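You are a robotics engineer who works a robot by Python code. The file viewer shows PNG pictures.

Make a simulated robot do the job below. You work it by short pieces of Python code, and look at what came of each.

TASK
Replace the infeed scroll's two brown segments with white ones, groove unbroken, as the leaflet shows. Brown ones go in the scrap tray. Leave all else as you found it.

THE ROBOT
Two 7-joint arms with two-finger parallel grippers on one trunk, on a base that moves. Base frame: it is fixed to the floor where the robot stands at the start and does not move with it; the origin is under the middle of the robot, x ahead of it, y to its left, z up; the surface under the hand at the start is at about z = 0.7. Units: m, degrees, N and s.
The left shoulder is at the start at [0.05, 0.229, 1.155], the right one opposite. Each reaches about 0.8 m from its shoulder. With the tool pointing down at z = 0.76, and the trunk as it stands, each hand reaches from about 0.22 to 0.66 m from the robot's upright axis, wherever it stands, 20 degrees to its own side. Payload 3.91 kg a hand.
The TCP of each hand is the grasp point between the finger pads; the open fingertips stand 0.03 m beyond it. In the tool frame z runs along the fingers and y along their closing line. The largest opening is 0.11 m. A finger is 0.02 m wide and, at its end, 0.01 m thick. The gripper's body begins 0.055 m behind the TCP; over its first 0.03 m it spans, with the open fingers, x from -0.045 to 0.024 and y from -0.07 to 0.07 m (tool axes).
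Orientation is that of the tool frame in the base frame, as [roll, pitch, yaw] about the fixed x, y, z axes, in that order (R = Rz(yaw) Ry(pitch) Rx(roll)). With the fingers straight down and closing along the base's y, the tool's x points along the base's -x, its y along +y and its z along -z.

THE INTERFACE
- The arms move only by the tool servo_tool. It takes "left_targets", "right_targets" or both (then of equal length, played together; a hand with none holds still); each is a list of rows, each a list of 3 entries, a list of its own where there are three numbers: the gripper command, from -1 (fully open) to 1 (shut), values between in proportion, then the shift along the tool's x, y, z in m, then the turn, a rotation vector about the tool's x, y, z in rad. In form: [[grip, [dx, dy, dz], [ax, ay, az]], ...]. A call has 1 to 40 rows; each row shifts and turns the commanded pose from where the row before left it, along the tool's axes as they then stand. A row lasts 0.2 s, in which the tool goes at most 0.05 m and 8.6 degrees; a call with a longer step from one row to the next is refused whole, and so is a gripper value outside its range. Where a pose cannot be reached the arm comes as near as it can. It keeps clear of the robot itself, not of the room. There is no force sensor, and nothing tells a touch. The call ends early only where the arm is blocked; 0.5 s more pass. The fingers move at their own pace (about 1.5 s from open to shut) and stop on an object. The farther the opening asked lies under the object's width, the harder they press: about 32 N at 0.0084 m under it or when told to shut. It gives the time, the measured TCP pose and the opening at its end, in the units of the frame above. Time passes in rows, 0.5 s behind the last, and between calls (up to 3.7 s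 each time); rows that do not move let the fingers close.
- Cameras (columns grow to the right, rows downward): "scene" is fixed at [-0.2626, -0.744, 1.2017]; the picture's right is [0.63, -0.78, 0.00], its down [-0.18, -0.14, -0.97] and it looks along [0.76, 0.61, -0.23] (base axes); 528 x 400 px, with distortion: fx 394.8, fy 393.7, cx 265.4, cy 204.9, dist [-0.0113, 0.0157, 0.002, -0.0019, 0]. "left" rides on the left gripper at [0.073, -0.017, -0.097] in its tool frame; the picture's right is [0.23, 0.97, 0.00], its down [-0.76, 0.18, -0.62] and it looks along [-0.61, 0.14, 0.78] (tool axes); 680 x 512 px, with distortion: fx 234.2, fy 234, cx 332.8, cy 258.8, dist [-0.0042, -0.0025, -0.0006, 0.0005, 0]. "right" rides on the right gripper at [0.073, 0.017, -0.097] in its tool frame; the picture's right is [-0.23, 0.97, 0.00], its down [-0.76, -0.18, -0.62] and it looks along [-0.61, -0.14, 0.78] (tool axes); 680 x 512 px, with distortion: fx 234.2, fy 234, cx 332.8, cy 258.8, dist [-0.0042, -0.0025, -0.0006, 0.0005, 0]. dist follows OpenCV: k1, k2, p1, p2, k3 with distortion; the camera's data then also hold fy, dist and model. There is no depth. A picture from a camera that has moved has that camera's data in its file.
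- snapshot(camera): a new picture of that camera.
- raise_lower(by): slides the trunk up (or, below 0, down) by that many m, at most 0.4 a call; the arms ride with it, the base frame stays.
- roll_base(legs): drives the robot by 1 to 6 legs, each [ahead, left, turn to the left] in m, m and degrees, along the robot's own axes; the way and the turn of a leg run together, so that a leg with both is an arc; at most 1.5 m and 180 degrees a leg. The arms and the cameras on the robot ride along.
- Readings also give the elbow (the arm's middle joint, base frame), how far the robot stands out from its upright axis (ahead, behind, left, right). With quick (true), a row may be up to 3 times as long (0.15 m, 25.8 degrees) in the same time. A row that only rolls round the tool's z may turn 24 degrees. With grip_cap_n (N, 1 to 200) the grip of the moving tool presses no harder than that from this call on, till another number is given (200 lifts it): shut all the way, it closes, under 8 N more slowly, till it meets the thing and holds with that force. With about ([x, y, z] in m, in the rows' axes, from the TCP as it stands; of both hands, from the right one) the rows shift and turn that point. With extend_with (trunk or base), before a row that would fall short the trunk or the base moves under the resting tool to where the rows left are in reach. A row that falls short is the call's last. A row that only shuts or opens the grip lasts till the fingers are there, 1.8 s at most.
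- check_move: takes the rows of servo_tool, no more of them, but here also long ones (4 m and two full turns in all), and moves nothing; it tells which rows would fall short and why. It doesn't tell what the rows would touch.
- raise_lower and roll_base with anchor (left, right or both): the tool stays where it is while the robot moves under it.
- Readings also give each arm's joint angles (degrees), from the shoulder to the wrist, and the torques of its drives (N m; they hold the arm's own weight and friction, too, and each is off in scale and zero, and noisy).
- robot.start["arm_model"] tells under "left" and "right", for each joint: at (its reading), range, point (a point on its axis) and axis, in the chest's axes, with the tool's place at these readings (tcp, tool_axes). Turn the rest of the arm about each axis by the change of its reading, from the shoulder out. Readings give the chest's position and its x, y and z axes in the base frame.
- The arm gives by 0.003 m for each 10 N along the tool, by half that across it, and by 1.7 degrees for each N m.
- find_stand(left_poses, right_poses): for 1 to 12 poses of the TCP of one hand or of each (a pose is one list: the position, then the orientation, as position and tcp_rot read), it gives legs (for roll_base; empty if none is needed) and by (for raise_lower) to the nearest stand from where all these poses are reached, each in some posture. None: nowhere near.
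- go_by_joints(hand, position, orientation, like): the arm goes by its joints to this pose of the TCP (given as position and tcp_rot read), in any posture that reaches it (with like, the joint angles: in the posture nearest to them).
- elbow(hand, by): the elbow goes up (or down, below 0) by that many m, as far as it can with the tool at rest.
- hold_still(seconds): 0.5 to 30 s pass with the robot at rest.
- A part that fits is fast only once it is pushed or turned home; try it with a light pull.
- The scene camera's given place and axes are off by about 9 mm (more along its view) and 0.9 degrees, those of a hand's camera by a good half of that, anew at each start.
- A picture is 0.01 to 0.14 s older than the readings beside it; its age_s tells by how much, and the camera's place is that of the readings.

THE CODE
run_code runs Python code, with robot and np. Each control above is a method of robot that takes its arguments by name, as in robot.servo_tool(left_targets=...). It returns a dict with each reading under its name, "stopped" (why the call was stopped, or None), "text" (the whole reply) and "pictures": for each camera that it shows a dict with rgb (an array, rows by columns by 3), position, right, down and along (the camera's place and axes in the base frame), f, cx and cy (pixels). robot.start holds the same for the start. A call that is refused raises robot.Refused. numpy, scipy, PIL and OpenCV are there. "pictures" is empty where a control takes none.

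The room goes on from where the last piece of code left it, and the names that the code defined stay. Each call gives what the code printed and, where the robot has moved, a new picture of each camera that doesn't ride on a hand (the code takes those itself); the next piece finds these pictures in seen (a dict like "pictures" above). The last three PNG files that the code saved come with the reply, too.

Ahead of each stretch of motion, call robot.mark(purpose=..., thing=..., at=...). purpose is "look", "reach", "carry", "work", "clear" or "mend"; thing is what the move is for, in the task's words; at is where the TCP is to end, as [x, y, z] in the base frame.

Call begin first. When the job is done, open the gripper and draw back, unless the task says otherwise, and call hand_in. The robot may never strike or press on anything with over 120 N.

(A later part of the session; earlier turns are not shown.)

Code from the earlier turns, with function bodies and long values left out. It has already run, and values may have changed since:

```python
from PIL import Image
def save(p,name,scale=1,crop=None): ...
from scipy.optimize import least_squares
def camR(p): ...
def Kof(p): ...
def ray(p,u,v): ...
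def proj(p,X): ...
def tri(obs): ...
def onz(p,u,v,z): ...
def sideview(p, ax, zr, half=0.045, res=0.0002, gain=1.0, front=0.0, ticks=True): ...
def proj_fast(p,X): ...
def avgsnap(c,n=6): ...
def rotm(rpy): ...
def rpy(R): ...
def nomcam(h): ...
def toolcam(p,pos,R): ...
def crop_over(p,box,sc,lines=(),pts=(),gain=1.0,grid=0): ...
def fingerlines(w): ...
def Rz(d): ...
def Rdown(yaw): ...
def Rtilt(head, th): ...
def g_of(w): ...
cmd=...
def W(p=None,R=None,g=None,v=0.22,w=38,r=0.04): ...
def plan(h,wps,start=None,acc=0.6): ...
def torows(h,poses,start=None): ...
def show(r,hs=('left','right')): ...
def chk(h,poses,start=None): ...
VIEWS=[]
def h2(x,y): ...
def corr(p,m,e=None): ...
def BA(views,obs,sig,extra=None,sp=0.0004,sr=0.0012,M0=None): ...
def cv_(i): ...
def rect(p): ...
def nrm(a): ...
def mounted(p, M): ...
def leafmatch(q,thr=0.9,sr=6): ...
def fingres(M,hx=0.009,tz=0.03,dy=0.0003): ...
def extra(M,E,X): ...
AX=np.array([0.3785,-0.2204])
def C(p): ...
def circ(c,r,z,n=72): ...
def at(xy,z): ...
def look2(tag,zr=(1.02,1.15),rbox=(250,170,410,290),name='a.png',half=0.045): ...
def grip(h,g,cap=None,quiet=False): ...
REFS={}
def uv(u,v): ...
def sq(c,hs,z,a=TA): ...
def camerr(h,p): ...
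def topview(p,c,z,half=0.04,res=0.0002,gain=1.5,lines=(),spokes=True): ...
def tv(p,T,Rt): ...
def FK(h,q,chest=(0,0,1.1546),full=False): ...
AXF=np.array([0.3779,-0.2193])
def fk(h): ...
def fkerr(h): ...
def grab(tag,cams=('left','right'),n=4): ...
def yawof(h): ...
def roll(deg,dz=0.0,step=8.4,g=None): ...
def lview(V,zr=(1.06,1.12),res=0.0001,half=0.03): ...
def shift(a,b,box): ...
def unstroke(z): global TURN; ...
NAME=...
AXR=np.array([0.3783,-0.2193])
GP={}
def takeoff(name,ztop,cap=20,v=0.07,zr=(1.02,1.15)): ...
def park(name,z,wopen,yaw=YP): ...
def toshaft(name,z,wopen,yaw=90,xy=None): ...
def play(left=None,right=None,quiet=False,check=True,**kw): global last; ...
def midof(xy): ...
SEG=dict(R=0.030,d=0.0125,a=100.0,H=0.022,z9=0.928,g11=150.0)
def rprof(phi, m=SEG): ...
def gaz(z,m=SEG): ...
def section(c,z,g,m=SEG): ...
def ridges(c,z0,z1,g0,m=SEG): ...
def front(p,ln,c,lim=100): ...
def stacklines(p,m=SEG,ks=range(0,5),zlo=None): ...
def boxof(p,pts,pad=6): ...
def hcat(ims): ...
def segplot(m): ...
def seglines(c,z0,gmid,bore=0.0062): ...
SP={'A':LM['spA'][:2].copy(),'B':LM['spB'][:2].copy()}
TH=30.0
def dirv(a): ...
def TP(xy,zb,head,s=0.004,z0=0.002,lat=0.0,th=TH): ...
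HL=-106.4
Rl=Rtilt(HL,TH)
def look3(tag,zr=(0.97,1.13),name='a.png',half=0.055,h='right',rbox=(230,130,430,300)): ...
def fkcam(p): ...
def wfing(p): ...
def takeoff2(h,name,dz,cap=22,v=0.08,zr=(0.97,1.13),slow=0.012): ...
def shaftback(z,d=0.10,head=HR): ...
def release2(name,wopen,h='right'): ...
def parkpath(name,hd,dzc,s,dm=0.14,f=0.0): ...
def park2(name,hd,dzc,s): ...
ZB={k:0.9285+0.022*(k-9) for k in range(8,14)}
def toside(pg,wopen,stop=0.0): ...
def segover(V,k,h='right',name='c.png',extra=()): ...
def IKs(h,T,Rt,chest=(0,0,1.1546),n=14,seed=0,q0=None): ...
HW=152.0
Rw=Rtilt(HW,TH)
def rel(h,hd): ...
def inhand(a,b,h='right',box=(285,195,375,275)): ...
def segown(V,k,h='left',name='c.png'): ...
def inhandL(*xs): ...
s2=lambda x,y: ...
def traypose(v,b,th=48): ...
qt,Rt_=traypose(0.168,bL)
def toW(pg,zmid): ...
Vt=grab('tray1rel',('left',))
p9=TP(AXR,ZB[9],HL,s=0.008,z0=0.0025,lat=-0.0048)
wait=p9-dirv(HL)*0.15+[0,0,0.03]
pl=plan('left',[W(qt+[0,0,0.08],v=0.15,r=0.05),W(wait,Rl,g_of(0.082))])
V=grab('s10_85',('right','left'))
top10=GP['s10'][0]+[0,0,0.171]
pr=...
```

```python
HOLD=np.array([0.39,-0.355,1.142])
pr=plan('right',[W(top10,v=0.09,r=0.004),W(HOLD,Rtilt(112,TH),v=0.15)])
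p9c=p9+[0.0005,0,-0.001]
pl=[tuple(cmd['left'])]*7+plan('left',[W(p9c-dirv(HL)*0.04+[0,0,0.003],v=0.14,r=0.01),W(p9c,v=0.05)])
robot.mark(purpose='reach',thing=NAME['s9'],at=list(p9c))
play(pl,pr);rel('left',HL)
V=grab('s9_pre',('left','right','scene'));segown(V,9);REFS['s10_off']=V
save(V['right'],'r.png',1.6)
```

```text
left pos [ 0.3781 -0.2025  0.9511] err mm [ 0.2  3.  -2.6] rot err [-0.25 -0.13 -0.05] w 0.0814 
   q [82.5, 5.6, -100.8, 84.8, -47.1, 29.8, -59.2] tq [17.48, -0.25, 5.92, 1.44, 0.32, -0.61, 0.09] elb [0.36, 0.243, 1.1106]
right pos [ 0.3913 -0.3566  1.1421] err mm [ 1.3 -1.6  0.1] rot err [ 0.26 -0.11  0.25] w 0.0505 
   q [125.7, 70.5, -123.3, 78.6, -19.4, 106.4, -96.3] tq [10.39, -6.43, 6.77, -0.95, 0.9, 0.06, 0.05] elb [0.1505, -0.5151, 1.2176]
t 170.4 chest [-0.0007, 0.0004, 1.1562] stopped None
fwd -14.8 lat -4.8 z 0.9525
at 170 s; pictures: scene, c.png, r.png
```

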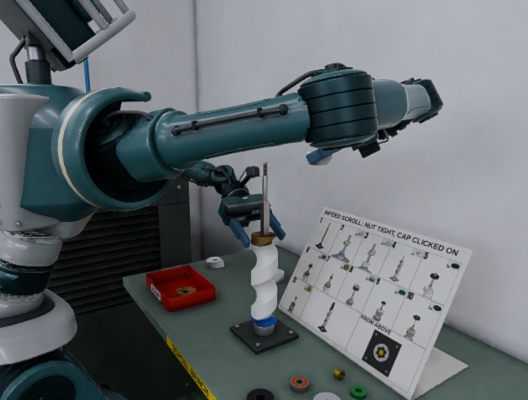

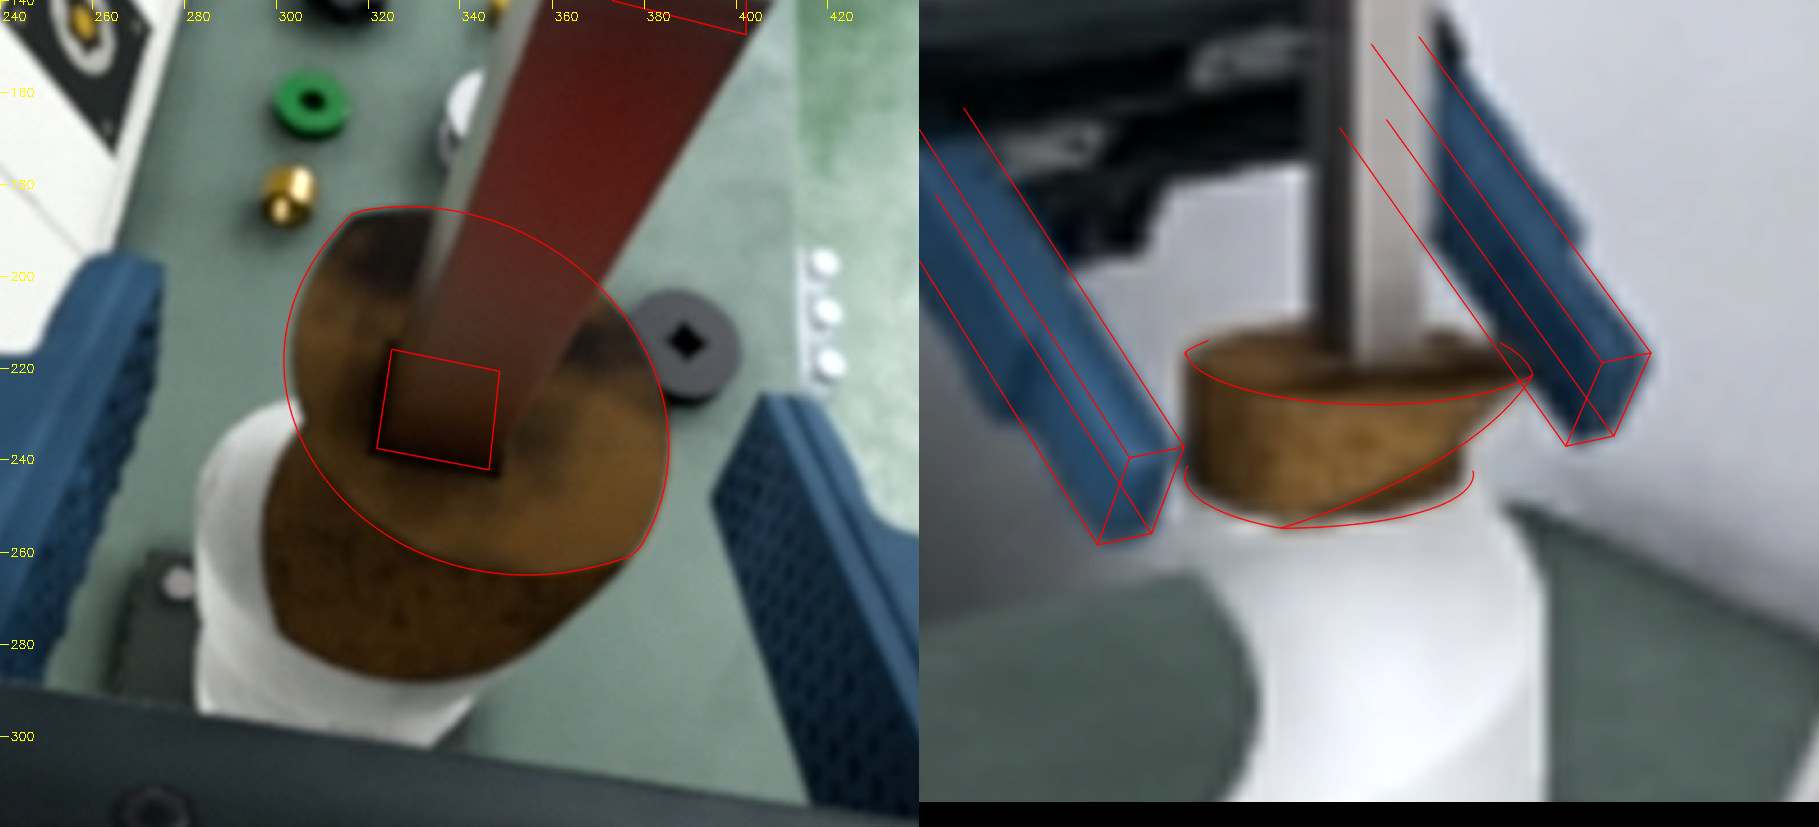

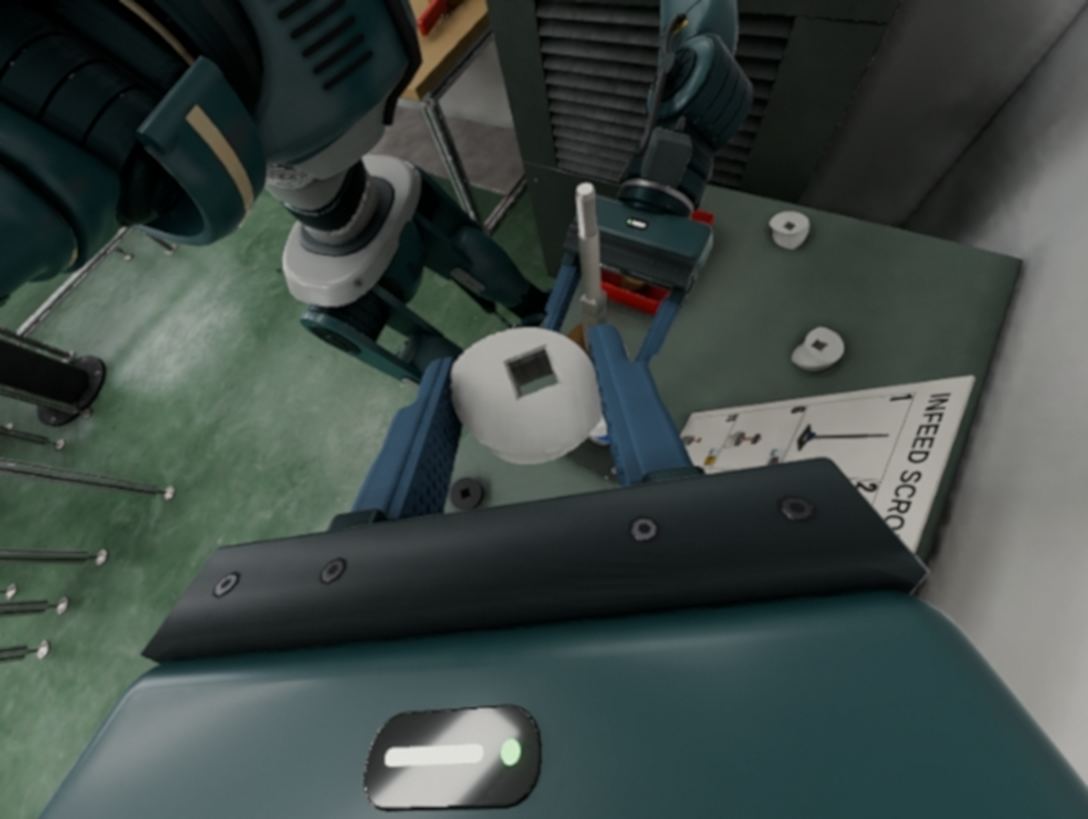

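```python
robot.mark(purpose='work',thing=NAME['s9'],at=list(p9c+[0,0,0.196]))
play(left=[(cmd['left'][0]+dirv(HL)*0.0012-dirv(HL+90)*0.0004+[0,0,0.002],Rl,g_of(0.064))],quiet=True)
grip('left',1.0,30);rel('left',HL);GP['s9']=[np.array(cmd['left'][0]),Rl]
REFS['s9_on']=grab('s9_on',('left','scene'))
play(left=plan('left',[W(cmd['left'][0]+[0,0,0.012],v=0.03),W(cmd['left'][0]+[0,0,0.11],v=0.07)]));rel('left',HL)
V=grab('s9_110',('left',))
Image.fromarray(inhandL(REFS['s9_on'],V)).save('a.png')
```

```text
left pos [ 0.3773 -0.206   0.9549] err mm [ 0.2  0.5 -0.8] rot err [-0.12 -0.07 -0.03] w 0.0484 
   q [82.8, 5.5, -100.9, 85.0, -47.1, 29.6, -58.7] tq [16.86, -0.35, 5.97, 1.03, 0.34, -0.52, 0.03] elb [0.3581, 0.2377, 1.112]
t 172.2 chest [-0.0007, 0.0002, 1.1562] stopped None
fwd -13.6 lat -5.4 z 0.9540
left pos [ 0.3771 -0.2066  1.0682] err mm [-0.  -0.1  2.5] rot err [-0.11 -0.02 -0.11] w 0.0484 
   q [95.6, 6.8, -95.4, 88.4, -43.8, 34.8, -48.3] tq [16.5, 1.1, 6.34, -0.42, 0.35, -0.82, 0.02] elb [0.3624, 0.2474, 1.1844]
t 174.6 chest [-0.0007, 0.0002, 1.1562] stopped None
fwd -14.1 lat -4.5 z 1.0683
at 175 s; pictures: scene, a.png
```

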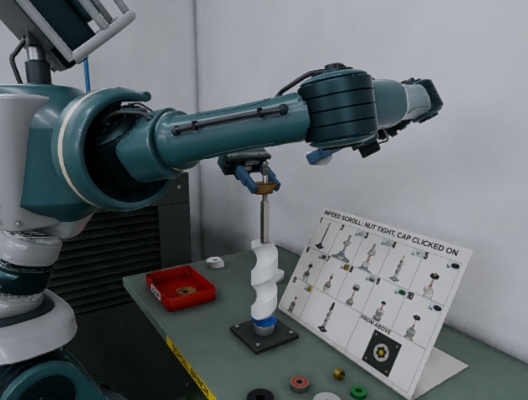

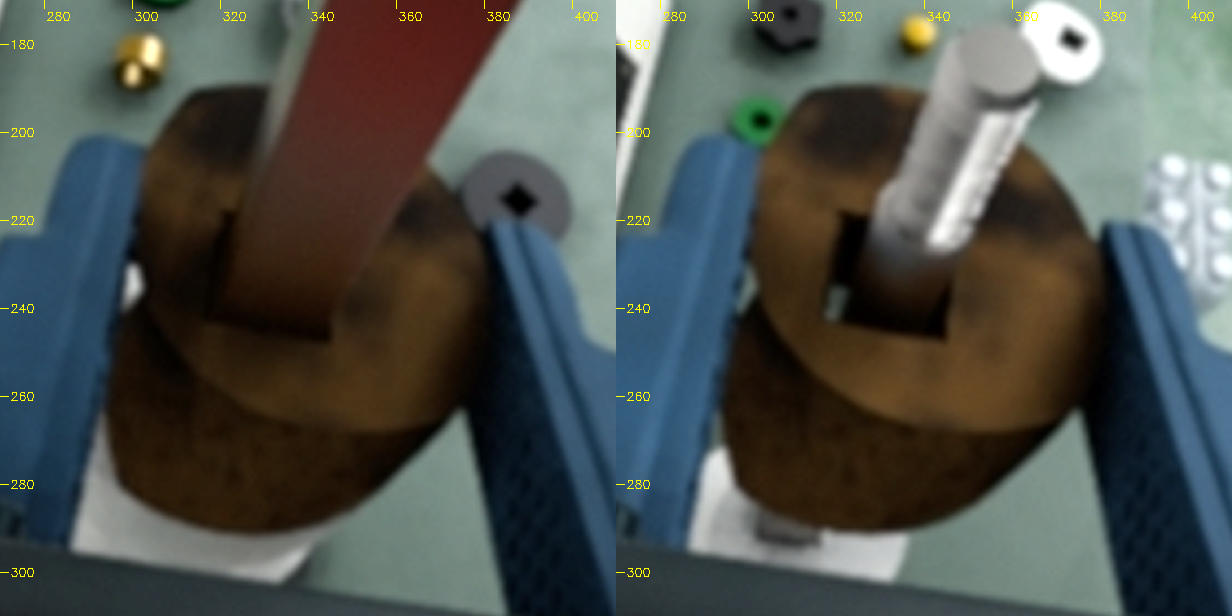

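```python
bL=Rl.T@(at(AXF,ZB[9])-REFS['s9_on']['left']['fk'][0])
qt,Rt_=traypose(0.25,bL)
top=GP['s9'][0]+[0,0,0.193]
pl=plan('left',[W(top,v=0.09,r=0.004),W(top-dirv(HL)*0.13,r=0.07),W(qt+[0,0,0.09],Rt_,r=0.05),W(qt+[0,0,0.012],v=0.12),W(qt,v=0.03)])
robot.mark(purpose='carry',thing=NAME['s9'],at=list(qt))
play(pl);fkerr('left')
V=grab('tray2',('left','right','scene'))
Image.fromarray(crop_over(V['left'],(180,60,500,330),3,gain=2.2,grid=20)).save('a.png')
cands=[p for p in VIEWS if p['tag'] in('disc_pre','disc_pre2','s9_pre','tray2','s11_pre') and p['cam']=='right' and p['tag']!='s11_pre']
rowsA=[topview(fkcam(p),SP['A'],0.7215,0.045,0.00022,1.2) for p in cands];rowsB=[topview(fkcam(p),SP['B'],0.7215,0.045,0.00022,1.2) for p in cands]
Image.fromarray(np.vstack([hcat(rowsA),hcat(rowsB)])).save('b.png');print([p['tag'] for p in cands],SP)
```

```text
left pos [0.3975 0.1484 0.7398] err mm [ 0.6 -0.6 -1.4] rot err [-0.18 -0.26 -0.03] w 0.0484 
   q [65.4, 46.5, -106.3, 86.5, -54.0, 44.7, -94.5] tq [14.28, 2.31, 4.4, 2.59, 0.4, -0.08, 0.1] elb [0.2554, 0.4404, 1.0576]
t 179.6 chest [0.0002, -0.0004, 1.155] stopped None
left FK [0.3974 0.1487 0.7406] -cmd [ 0.6 -0.3 -0.6] [-0.09 -0.28  0.07] -axis [ 19.5 368. ]
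['disc_pre', 'disc_pre2', 's9_pre', 'tray2'] {'A': array([0.6012, 0.1835]), 'B': array([ 0.6498, -0.0359])}
at 180 s; pictures: scene, a.png, b.png
```

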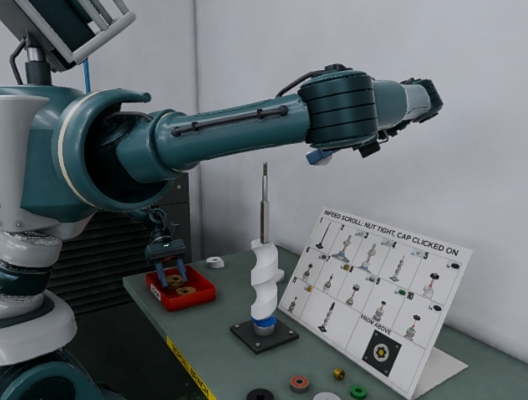

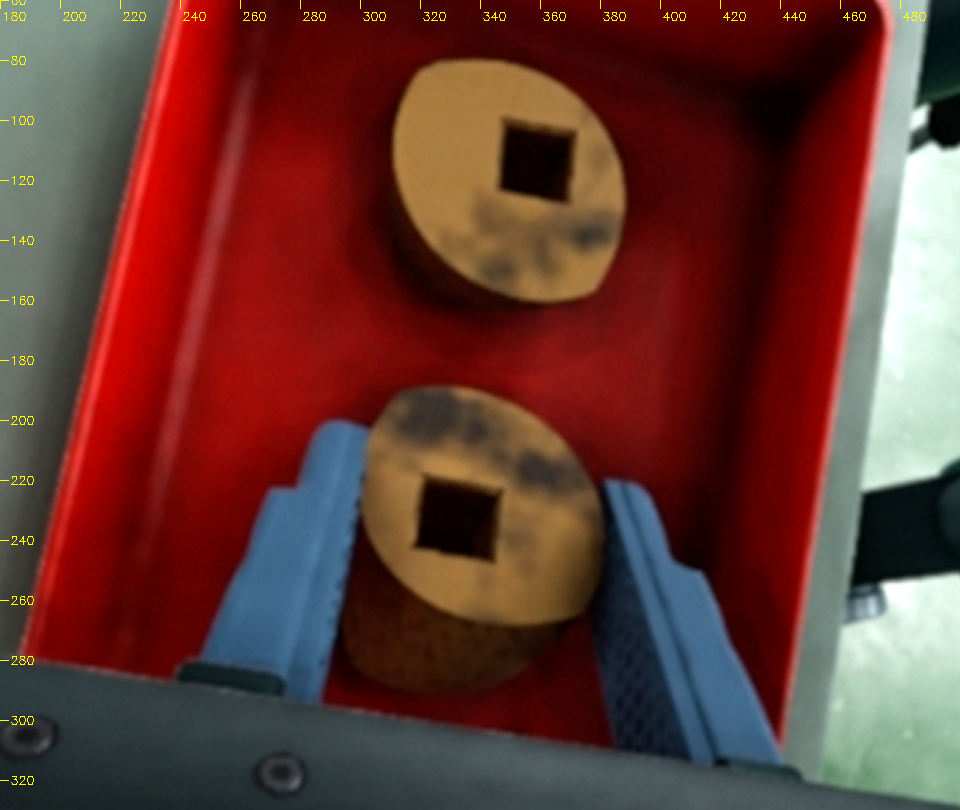

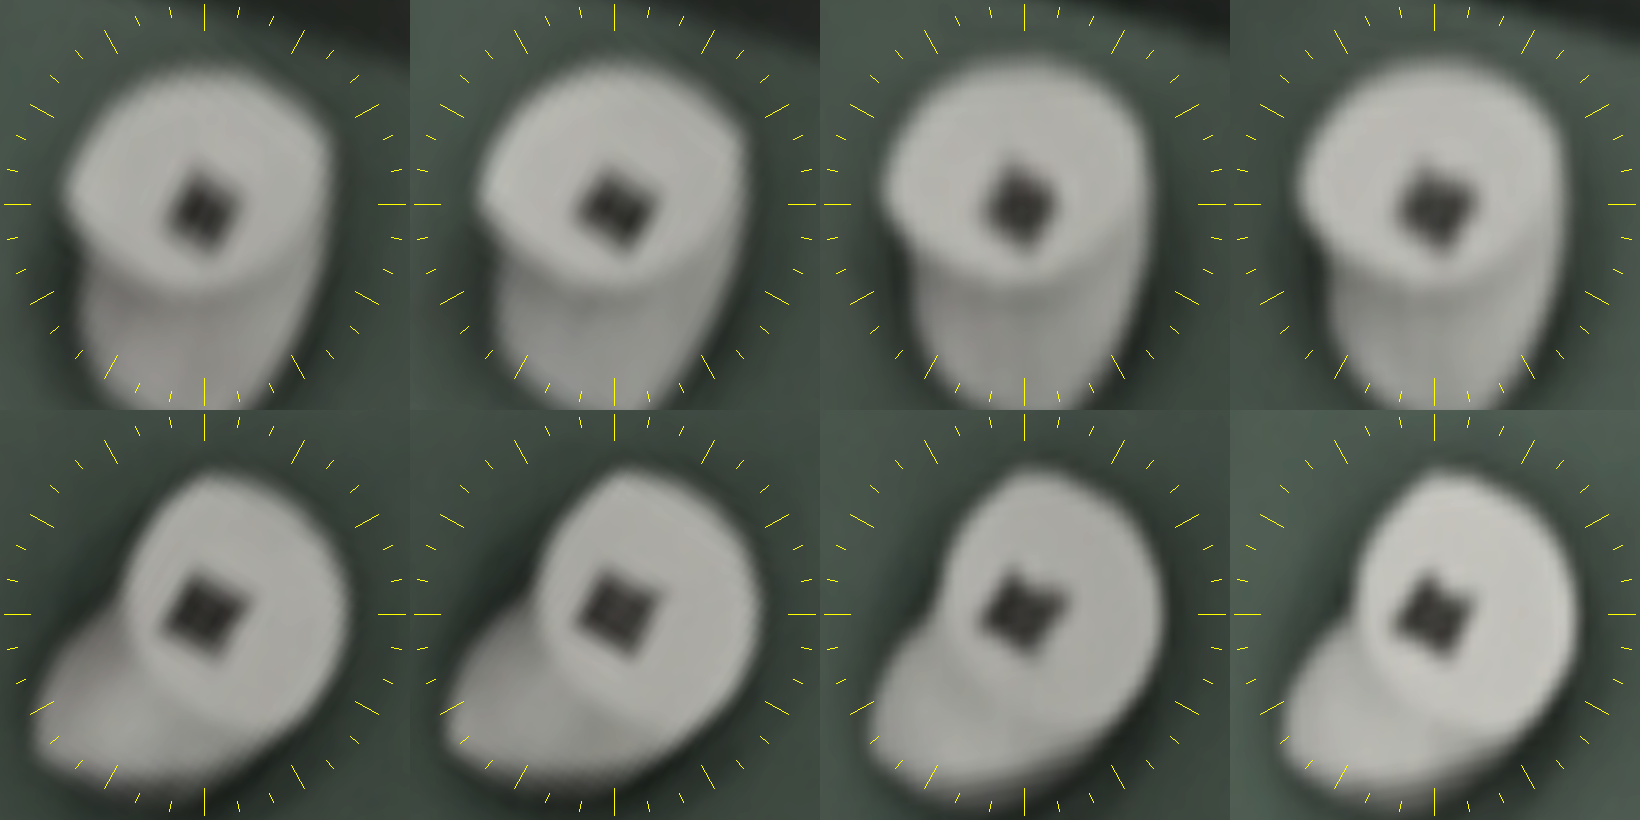

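```python
SP['B']=np.array([0.6495,-0.0362]);SP['A']=np.array([0.6005,0.1825]);GS={'A':234.0,'B':151.0}
def FKxy(xy): return xy+(AXF-AX)
up=W(cmd['left'][0]+[0,0,0.09])
for hd in(-5,5,17,22,28):
    pg=TP(FKxy(SP['B']),0.6995,hd,s=0.008);print('pick',hd,end=' ');chk('left',plan('left',[up,W(pg+[0,0,0.07],Rtilt(hd,TH)),W(pg)]))
for hd in(-135,-140,-145,-150):
    print('ins',hd,end=' ');chk('left',plan('left',[up,W(TP(AXR,1.125,hd)-dirv(-106)*0.1,Rtilt(-120,TH)),W(TP(AXR,1.125,hd,s=.008),Rtilt(hd,TH),r=0),W(TP(AXR,ZB[9],hd,s=.008))]))
pg=TP(FKxy(SP['A']),0.6995,-36,s=0.006);chk('left',plan('left',[up,W(pg+[0,0,0.07],Rtilt(-36,TH)),W(pg)]))
```

```text
pick -5 every row is in reach
pick 5 every row is in reach
pick 17 left hand would fall short: row 21, 22 (row 21: the arm would meet the robot's body; short by 0.02 m and 0.0 degrees; the last pose is in reach with the trunk moved by -0.15 m; with extend_with the robot looks for a place from which the rows are in reach)
pick 22 left hand would fall short: row 21, 22, 23 (row 21: the arm would meet the robot's body; short by 0.006 m and 1.0 degrees; the last pose is in reach with the trunk moved by -0.2 m; with extend_with the robot looks for a place from which the rows are in reach)
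pick 28 left hand would fall short: row 22, 23, 24 (row 22: joint 2 at its end (1 is at the shoulder); short by 0.019 m and 2.0 degrees; the last pose is in reach with the trunk moved by -0.15 m; with extend_with the robot looks for a place from which the rows are in reach)
ins -135 every row is in reach
ins -140 every row is in reach
ins -145 every row is in reach
ins -150 left hand would fall short: row 17 (row 17: joint 2 at its end (1 is at the shoulder); short by 0.005 m and 1.0 degrees; the last pose is in reach with the trunk moved by -0.05 m; with extend_with the robot looks for a place from which the rows are in reach)
every row is in reach
at 180 s; pictures: scene
```

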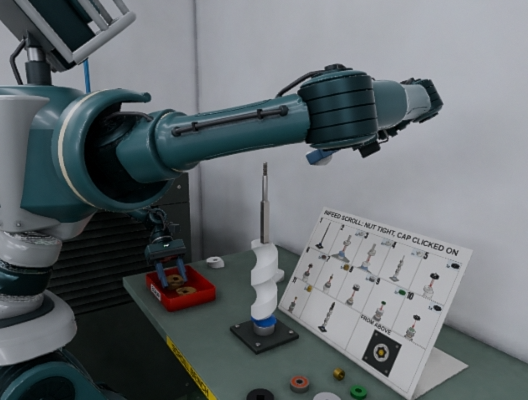

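```python
SEG.update(d=0.0134,a=106.0)
from scipy.ndimage import map_coordinates,gaussian_filter
def edgefit(p,fn,x0,scale,rng=(4,2.5,1.5,1.5),pol=None,sig=0.8,ming=2.0):
    # fn(x) -> list of 3D polylines; fit x so that they lie on the picture's edges
    im=np.stack([gaussian_filter(p['rgb'][...,k].astype(float),sig) for k in range(3)],-1);x=np.array(x0,float)
    def pts(x): return [proj_fast(p,l) for l in fn(x)]
    for r in rng:
        U=pts(x);N=[]
        for u_ in U:
            t=np.gradient(u_,axis=0);t/=np.linalg.norm(t,axis=1)[:,None];N.append(np.c_[t[:,1],-t[:,0]])
        U=np.vstack(U);N=np.vstack(N);o=np.arange(-r-.5,r+.51,0.1)
        Q=U[:,None]+N[:,None]*o[None,:,None];I=np.stack([map_coordinates(im[...,k],[Q[...,1],Q[...,0]],order=3,prefilter=False) for k in range(3)],-1)
        G=np.linalg.norm(I[:,10:]-I[:,:-10],axis=-1);oo=o[5:-5];j=G.argmax(1);g=G.max(1);ok=(j>0)&(j<len(oo)-1)&(g>ming)
        tg=U+N*oo[j][:,None];w=np.minimum(g/15,1)*ok
        s=least_squares(lambda d:(((np.vstack(pts(x+d*scale))-tg)*N).sum(1))*w,np.zeros(len(x)),loss='cauchy',f_scale=0.35);x=x+s.x*scale
    return x,float(np.median(np.abs(s.fun[ok]))),int(ok.sum())
def sqpts(c,hs,z,a,n=12):
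    k=sq(np.array(c[:2]),hs,z,a);return [k[i]+(k[i+1]-k[i])*np.linspace(.15,.85,n)[:,None] for i in range(4)]
def fitseg(p,c,g,z,freez=False):
    fn=lambda x:[section(x[:2],x[3] if freez else z,x[2]+45)]+sqpts(x[:2],0.0076,x[3] if freez else z,x[2])
    x0=[c[0],c[1],g]+([z] if freez else []);x,e,n=edgefit(p,fn,x0,np.array([.001,.001,1]+([.001] if freez else [])))
    return x,e,n,fn(x)
# test on a picture whose answer is known
for nm,k in(('s9_on',9),('s11_on',11)):
    p=fkcam(REFS[nm]['left']);print(nm,fitseg(p,AX,gaz(ZB[k]+.011),ZB[k+1],True)[:3])
robot.mark(purpose='clear',thing=NAME['s9'],at=list(qt+[0,0,0.09]))
grip('left',g_of(0.074),quiet=True)
H0=2.0;pB=TP(FKxy(SP['B']),0.6995,H0,s=0.004,z0=0.003)
pre=pB-dirv(H0)*0.025+[0,0,0.04]
robot.mark(purpose='reach',thing=NAME['nB'],at=list(pB))
play(plan('left',[W(qt+[0,0,0.09],v=0.15,r=0.04),W(pre,Rtilt(H0,TH),g_of(0.086))]));fkerr('left')
V=grab('B_pre',('left','right','scene'));p=fkcam(V['left'])
x,e,n,ls=fitseg(p,SP['B'],GS['B'],0.7215);print(x,e,n);print(fitseg(p,x[:2],x[2],0.7215,True)[:3])
Image.fromarray(crop_over(p,boxof(p,ls,30),7,ls,gain=1.6,grid=20)).save('a.png');save(V['left'],'l.png',1.5)
```

```text
s9_on (array([  0.3792,  -0.2194, -14.6685,   0.9504]), 0.12233071808156006, 103)
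s11_on (array([  0.3788,  -0.2208, 161.0901,   0.9961]), 0.21479705256008355, 78)
left pos [ 0.6063 -0.0375  0.7664] err mm [-0.6 -0.9  0.2] rot err [ 0.01 -0.2  -0.  ] w 0.0862 
   q [68.6, -6.9, -121.6, 54.1, 13.9, -58.0, -64.8] tq [18.63, -1.53, 3.47, 0.02, -0.37, -0.5, 0.07] elb [0.3328, 0.1747, 1.0384]
t 185.0 chest [-0.0007, -0.0001, 1.1563] stopped None
left FK [ 0.6063 -0.0375  0.7669] -cmd [-0.6 -0.9  0.7] [ 0.08 -0.24  0.19] -axis [228.4 181.8]
[  0.6506  -0.0357 152.8656] 0.19822508946929027 167
(array([  0.6499,  -0.0356, 152.2889,   0.7227]), 0.1013348479481772, 167)
at 185 s; pictures: scene, a.png, l.png
```

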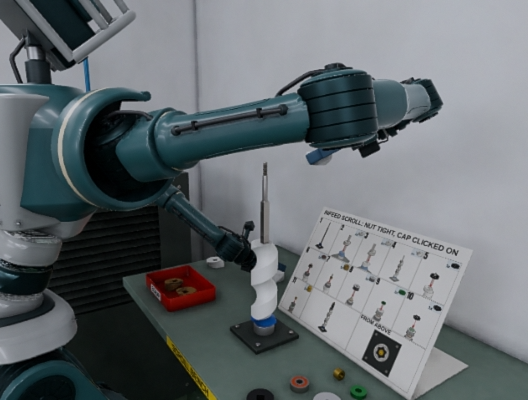

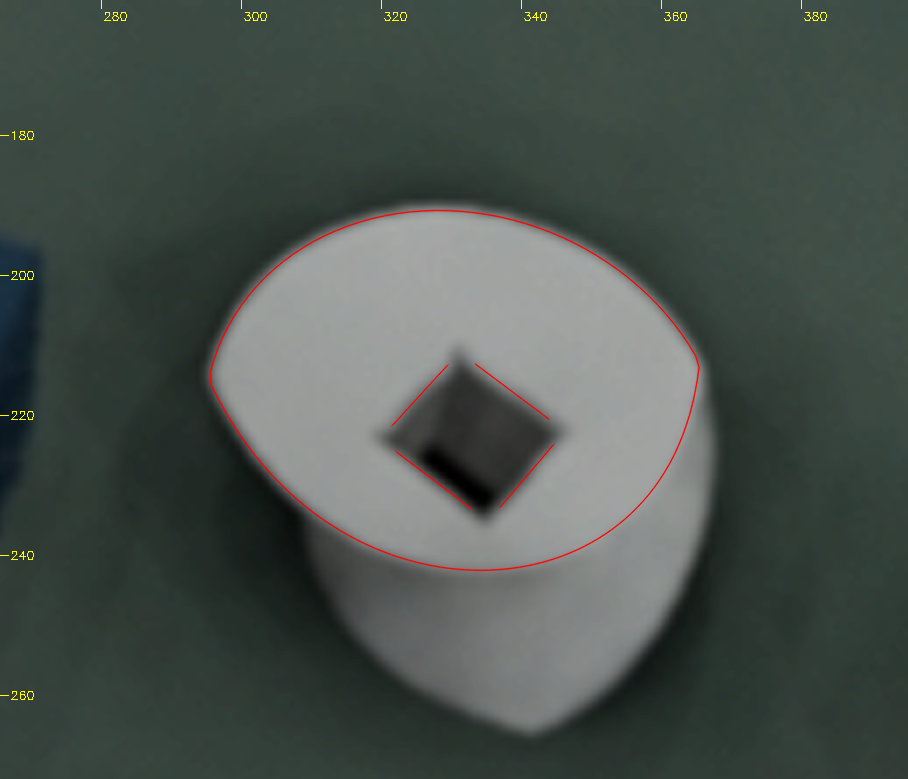

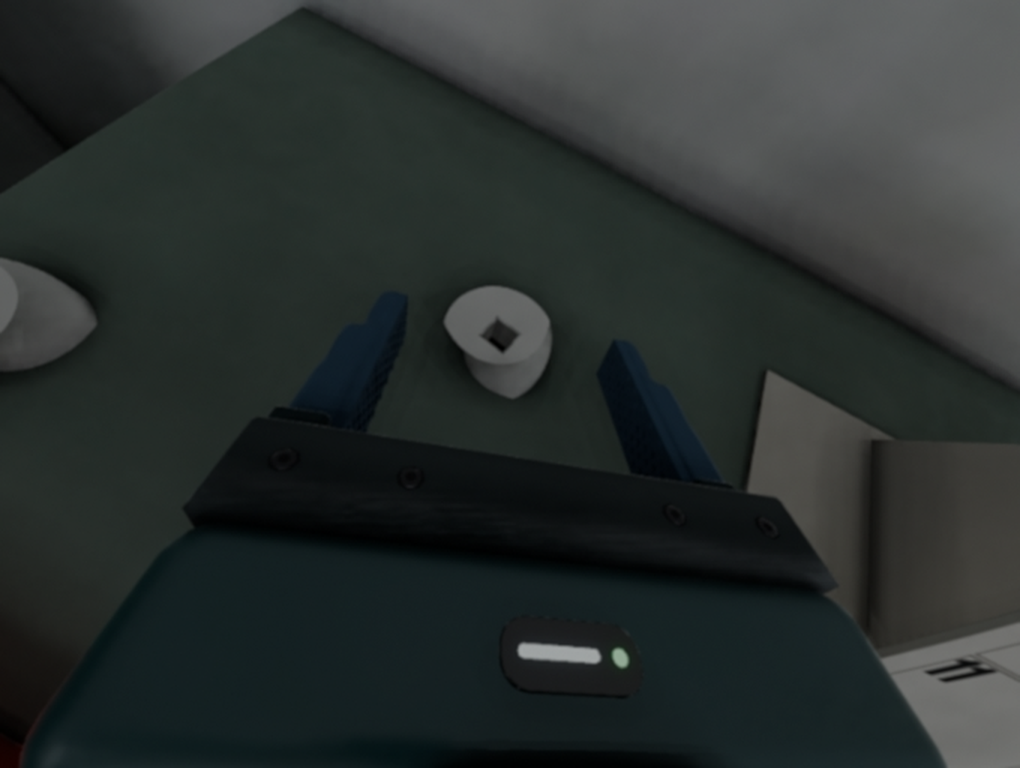

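```python
H0=3.0;cB=np.array([0.650,-0.0356])
pB=TP(FKxy(cB),0.7003,H0,s=0.005,z0=0.0025)+[0.0005,0.0007,0.0008]
play(plan('left',[W(pB+[-0.003,0,0.012],Rtilt(H0,TH),v=0.08,r=0.005),W(pB,None,g_of(0.076),v=0.04)]));fkerr('left')
grip('left',1.0,30);fkerr('left')
V=grab('B_on',('left',));p=fkcam(V['left']);REFS['B_on']=V
x,e,n,ls=fitseg(p,cB,152.5,0.7225,True);print(x,e,n)
Image.fromarray(crop_over(p,boxof(p,ls,30),6,ls,gain=1.6,grid=20)).save('a.png')
```

```text
left pos [ 0.6342 -0.0354  0.7262] err mm [ 0.3 -0.8 -1.1] rot err [0.1  0.01 0.07] w 0.0765 
   q [59.3, -15.9, -122.2, 26.9, 13.1, -43.9, -67.4] tq [18.28, -2.83, 1.46, -0.6, -0.32, -0.48, 0.09] elb [0.3001, 0.1247, 0.9995]
t 186.2 chest [-0.0007, -0.0001, 1.1563] stopped None
left FK [ 0.634  -0.0353  0.7268] -cmd [ 0.1 -0.6 -0.4] [ 0.18 -0.14 -0.08] -axis [256.1 184. ]
left pos [ 0.6344 -0.0354  0.7265] err mm [ 0.5 -0.8 -0.8] rot err [ 0.11 -0.29 -0.03] w 0.058 
   q [59.4, -15.8, -122.2, 27.0, 13.1, -43.9, -67.3] tq [17.83, -2.87, 1.59, -0.98, -0.32, -0.38, 0.04] elb [0.3001, 0.1247, 0.9995]
t 187.2 chest [-0.0007, -0.0001, 1.1563] stopped None
left FK [ 0.6347 -0.0346  0.7274] -cmd [ 0.7 -0.   0.1] [ 0.11 -0.19 -0.02] -axis [256.8 184.7]
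[  0.6502  -0.0339 151.0646   0.7219] 0.10167308554460319 165
at 187 s; pictures: scene, a.png
```

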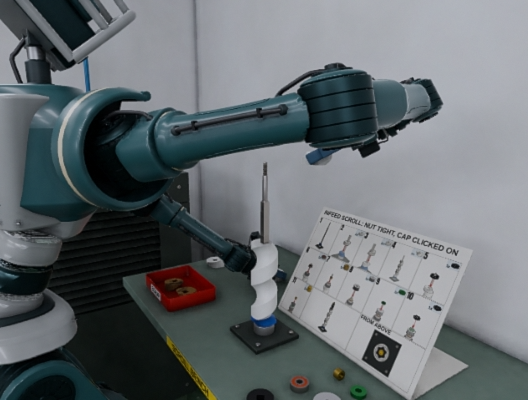

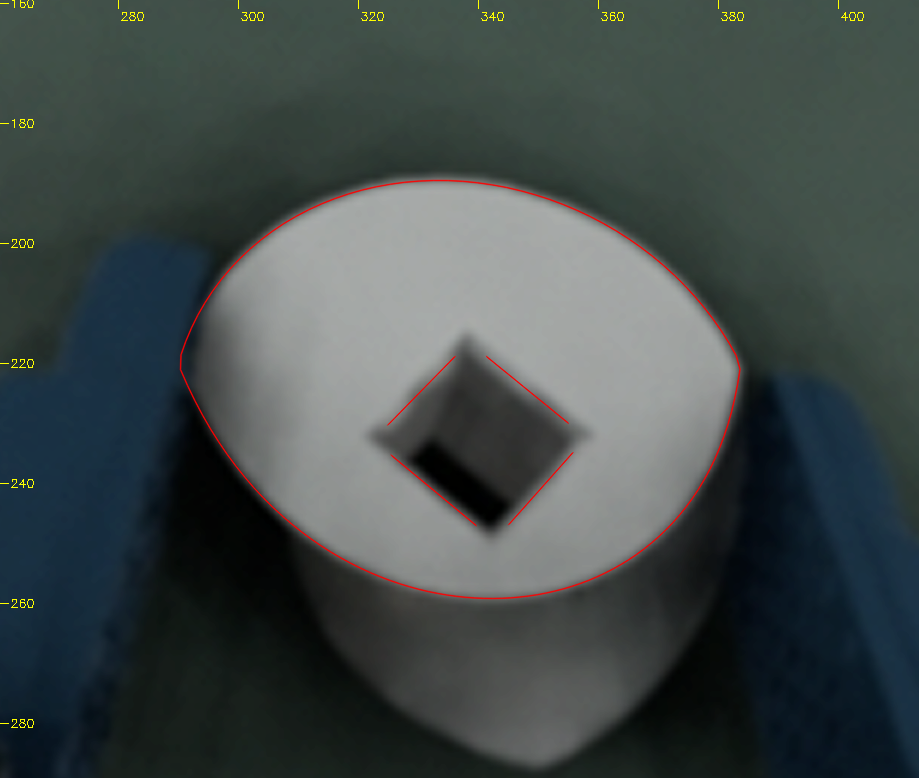

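```python
T,Rt=fk('left');off=Rt.T@(at(FKxy(x[:2]),0.7003)-T)
H1=-51.0;c2=np.array([0.613,-0.008]);R1=Rtilt(H1,TH);q=at(FKxy(c2),0.7003)-R1@off+[0,0,0.0005]
robot.mark(purpose='carry',thing=NAME['nB'],at=list(q))
play(plan('left',[W(cmd['left'][0]+[0,0,0.009],v=0.03,r=0.004),W(q+[0,0,0.009],R1,v=0.1,w=34,r=0.004),W(q,v=0.025)]));fkerr('left')
V=grab('B_set',('left',));p=fkcam(V['left'])
x,e,n,ls=fitseg(p,c2,97,0.7222,True);print(x,e,n)
Image.fromarray(crop_over(p,boxof(p,ls,30),6,ls,gain=1.6,grid=20)).save('a.png')
```

```text
left pos [0.6016 0.0054 0.7283] err mm [-0.6  1.4  0.4] rot err [-0.26 -0.15  0.11] w 0.058 
   q [47.3, 14.7, -75.9, 51.2, -65.9, 12.4, -64.2] tq [18.18, -0.74, 3.44, 4.6, 0.22, -0.57, 0.1] elb [0.2778, 0.2876, 0.9523]
t 190.0 chest [-0.0007, -0.0001, 1.1563] stopped None
left FK [0.6022 0.0049 0.7284] -cmd [0.  0.9 0.5] [-0.22 -0.3   0.11] -axis [224.3 224.2]
[ 0.6132 -0.0072 97.019   0.7232] 0.11204804569401441 165
at 190 s; pictures: scene, a.png
```

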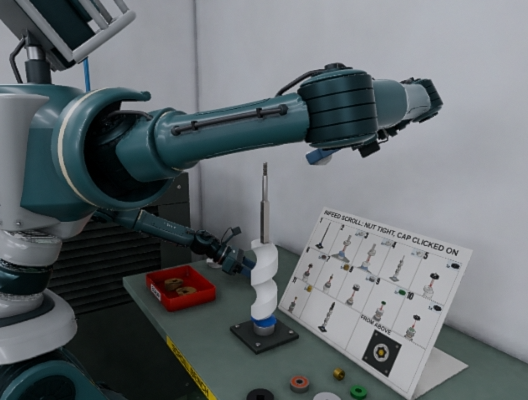

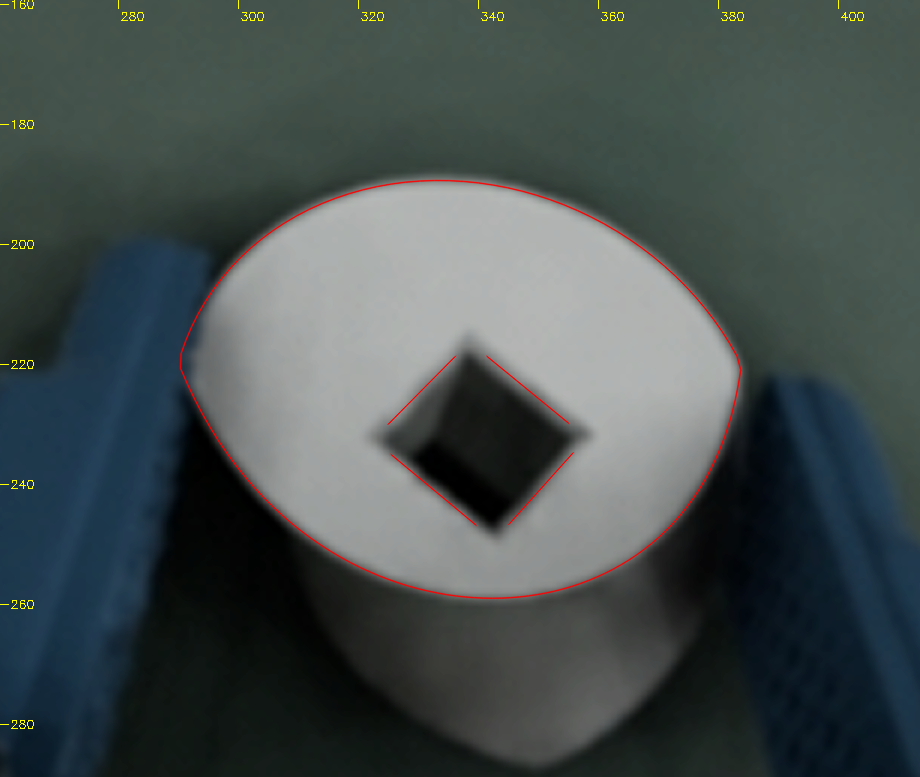

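```python
c2=x[:2].copy()
play([(cmd['left'][0]+[0,0,-0.0012],R1,1.0)],quiet=True)
grip('left',g_of(0.084),quiet=True)
H2=1.0;R2=Rtilt(H2,TH);pB2=TP(FKxy(c2),0.7003,H2,s=0.008,z0=0.003,lat=-0.0048)+[0,0.0003,0.0]
robot.mark(purpose='reach',thing=NAME['nB'],at=list(pB2))
play(plan('left',[W(TP(FKxy(c2),0.7003,-25,s=0.006,z0=0.006,lat=-0.002),Rtilt(-25,TH),r=0.003),W(pB2,R2)]));fkerr('left')
V=grab('B_pre2',('left',));p=fkcam(V['left'])
x,e,n,ls=fitseg(p,c2,97,0.7222,True);print(x,e,n)
def inh(x,h,hd):
    T,Rt=fk(h);d=T[:2]-FKxy(x[:2]);print('hand from bore: fwd %.1f lat %.1f, above top %.1f, groove rel %.1f'%(d@dirv(hd)[:2]*1e3,d@dirv(hd+90)[:2]*1e3,(T[2]-x[3])*1e3,x[2]-np.degrees(np.arctan2(Rt[1,2],Rt[0,2]))))
inh(x,'left',H2)
Image.fromarray(crop_over(p,boxof(p,ls,35),6,ls,gain=1.6,grid=20)).save('a.png')
```

```text
left pos [ 0.6004 -0.0101  0.7268] err mm [ 0.7  0.7 -0.2] rot err [ 0.05 -0.2  -0.11] w 0.0842 
   q [63.1, -3.1, -119.8, 52.9, 5.5, -55.1, -62.9] tq [17.33, -2.01, 3.09, 0.48, -0.45, -0.36, 0.09] elb [0.3221, 0.1957, 1.0095]
t 193.2 chest [-0.002, 0.0003, 1.1553] stopped None
left FK [ 0.5984 -0.0092  0.7276] -cmd [-1.3  1.6  0.6] [ 0.05 -0.22  0.06] -axis [220.5 210.1]
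[ 0.6116 -0.0061 97.448   0.7222] 0.10135764978272947 169
hand from bore: fwd -12.6 lat -3.9, above top 5.4, groove rel 96.4
at 193 s; pictures: scene, a.png
```

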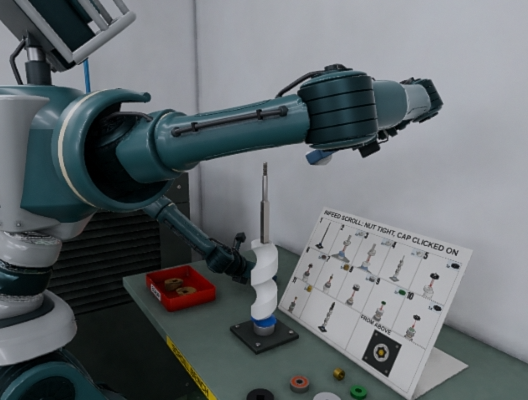

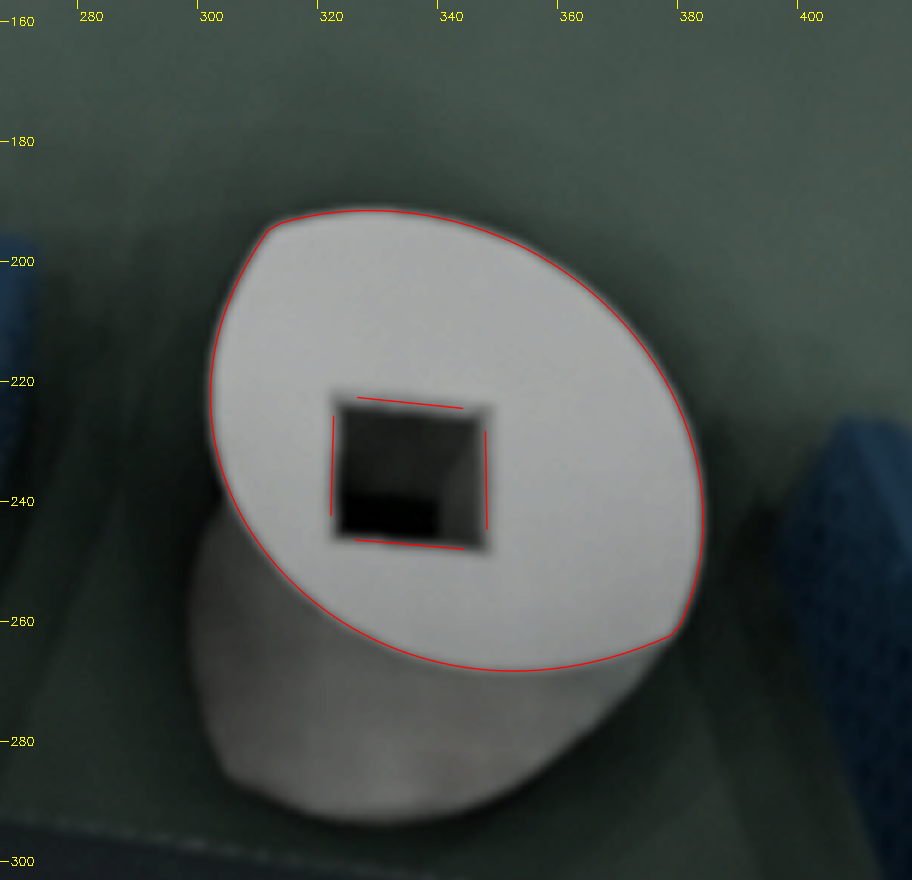

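```python
play([(cmd['left'][0]-dirv(H2+90)*0.0008+[0,0,-0.0005],R2,g_of(0.066))],quiet=True)
grip('left',1.0,30)
def toolfit(V,h,c,g,z):
    p=fkcam(V[h]);x,e,n,ls=fitseg(p,c,g,z,True);T,Rt=V[h]['fk']
    o=Rt.T@(at(FKxy(x[:2]),x[3]-0.022)-T);hd=np.degrees(np.arctan2(Rt[1,2],Rt[0,2]))
    return o,(x[2]-hd)%360,x,e,p,ls
V=grab('B_on2',('left',));REFS['B_on2']=V
oB,relB,x,e,p,ls=toolfit(V,'left',x[:2],x[2],x[3]);print(oB,relB,x,e)
HI=-16.4-relB;RI=Rtilt(HI,TH);print('insert heading',HI)
hov=at(AXF,1.122)-RI@oB
robot.mark(purpose='carry',thing=NAME['nB'],at=list(at(AXF,ZB[9])-RI@oB))
p0=cmd['left'][0]
pl=plan('left',[W(p0+[-0.01,0,0.07],v=0.1,r=0.04),W(hov-dirv(-115)*0.12+[0,0,0.008],Rtilt(HI+15,TH),r=0.07),W(hov+[0,0,0.002],RI,v=0.12)])
play(pl);fkerr('left')
V=look3('B_hover',(1.0,1.16),h='left',name='a.png',rbox=(250,170,420,330))
```

```text
left pos [ 0.5991 -0.0115  0.7264] err mm [-0.6  0.1 -0.1] rot err [ 0.05 -0.2  -0.11] w 0.0489 
   q [62.9, -3.4, -119.8, 52.4, 5.5, -54.9, -63.0] tq [17.41, -2.12, 3.15, 0.19, -0.36, -0.46, 0.04] elb [0.3193, 0.1912, 1.0069]
t 195.1 chest [-0.002, 0.0001, 1.1553] stopped None
[-0.0164 -0.006   0.0246] 95.12551734467502 [ 0.6119 -0.0056 96.1582  0.7221] 0.1943931927828794
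insert heading -111.52551734467502
left pos [ 0.3747 -0.2051  1.1508] err mm [-2.4 -0.1  0.3] rot err [ 0.24 -0.2   0.4 ] w 0.0489 
   q [127.4, -1.6, -120.6, 82.6, 20.6, 42.4, -86.7] tq [16.27, 4.14, 4.48, -4.16, 0.61, -0.19, 0.07] elb [0.3063, 0.2024, 1.3356]
t 200.0 chest [-0.0019, 0.0002, 1.1554] stopped None
left FK [ 0.3728 -0.2052  1.1516] -cmd [-4.3 -0.2  1.1] [ 0.17 -0.12  0.32] -axis [-5.1 14.1]
at 200 s; pictures: scene, a.png
```

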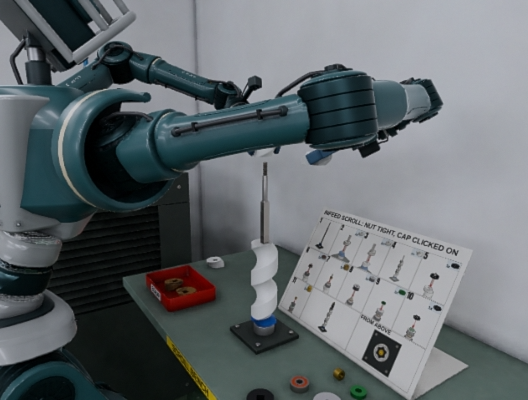

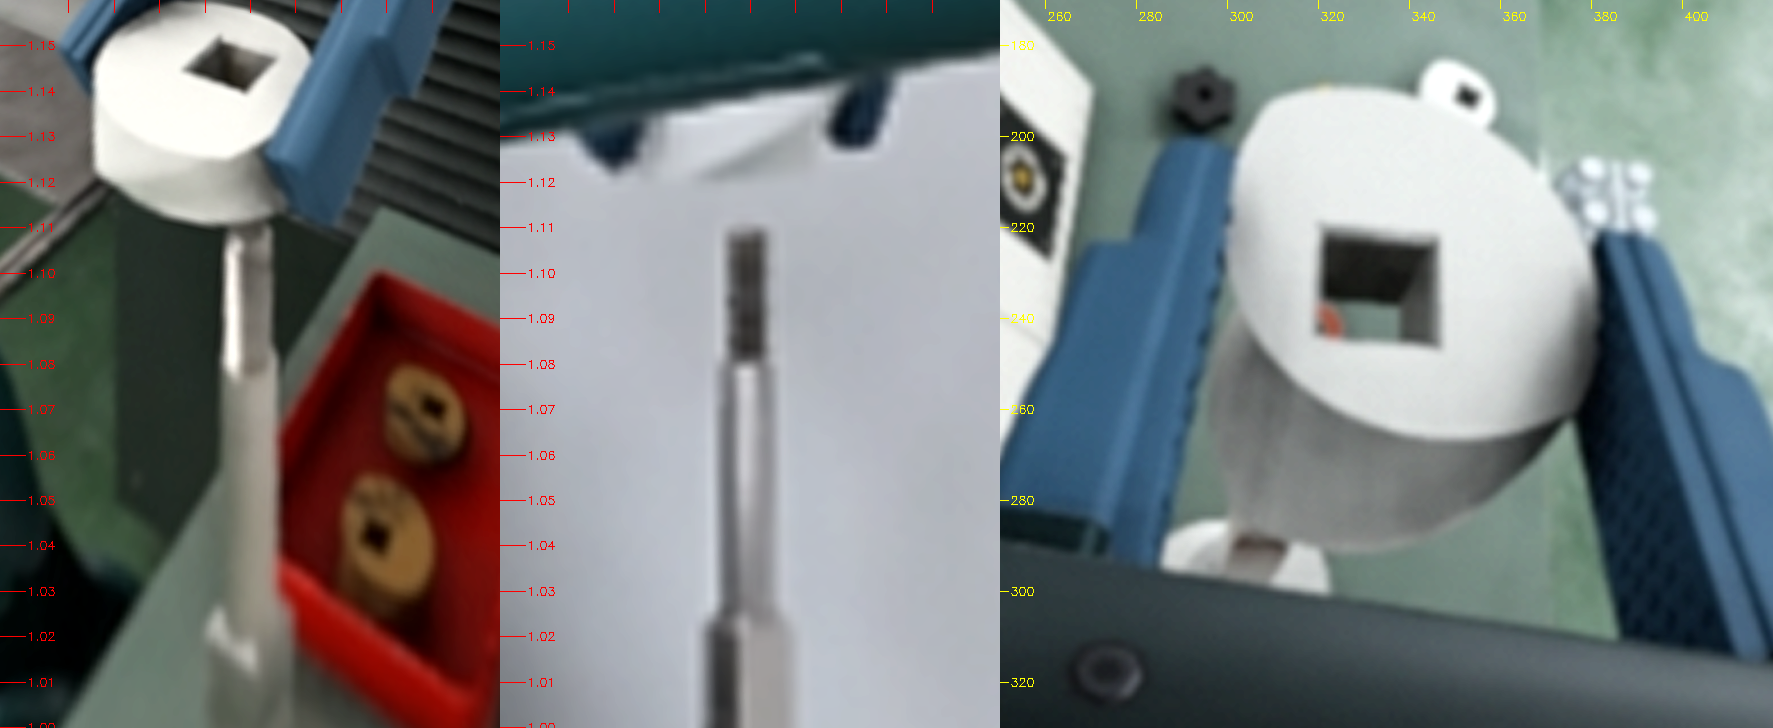

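```python
pR=fkcam(V['right']);T,Rt=fk('left');c=T+Rt@oB;print('FK piece bottom',c,(c[:2]-AXF)*1e3)
x,e,n,ls=fitseg(pR,c[:2]+AX-AXF,-16.4,c[2]+0.022);print('right cam',x,(x[:2]-AX)*1e3,e)
ls+= [circ(AX,.0045,1.1095),circ(AX,.006,1.081),sq(AX,0.007,1.022)]
o2,r2,x2,e2,p2,ls2=toolfit(V,'left',c[:2]+AX-AXF,-16.4,c[2]+0.022);print(o2,r2,e2)
Image.fromarray(hcat([crop_over(pR,boxof(pR,ls,8),6,ls,gain=1.1),crop_over(p2,(270,170,400,310),6,ls2+[sq(AX,0.007,ZB[9]),section(AX,ZB[9],gaz(ZB[9]))],gain=1.5)])).save('a.png')
```

```text
FK piece bottom [ 0.3737 -0.2194  1.125 ] [-4.1991 -0.1123]
right cam [  0.3727  -0.221  -16.9788] [-5.7821 -0.6219] 0.24404321365018133
[-0.0167 -0.0057  0.0249] 96.67651157747827 0.1885609366218851
at 200 s; pictures: a.png
```

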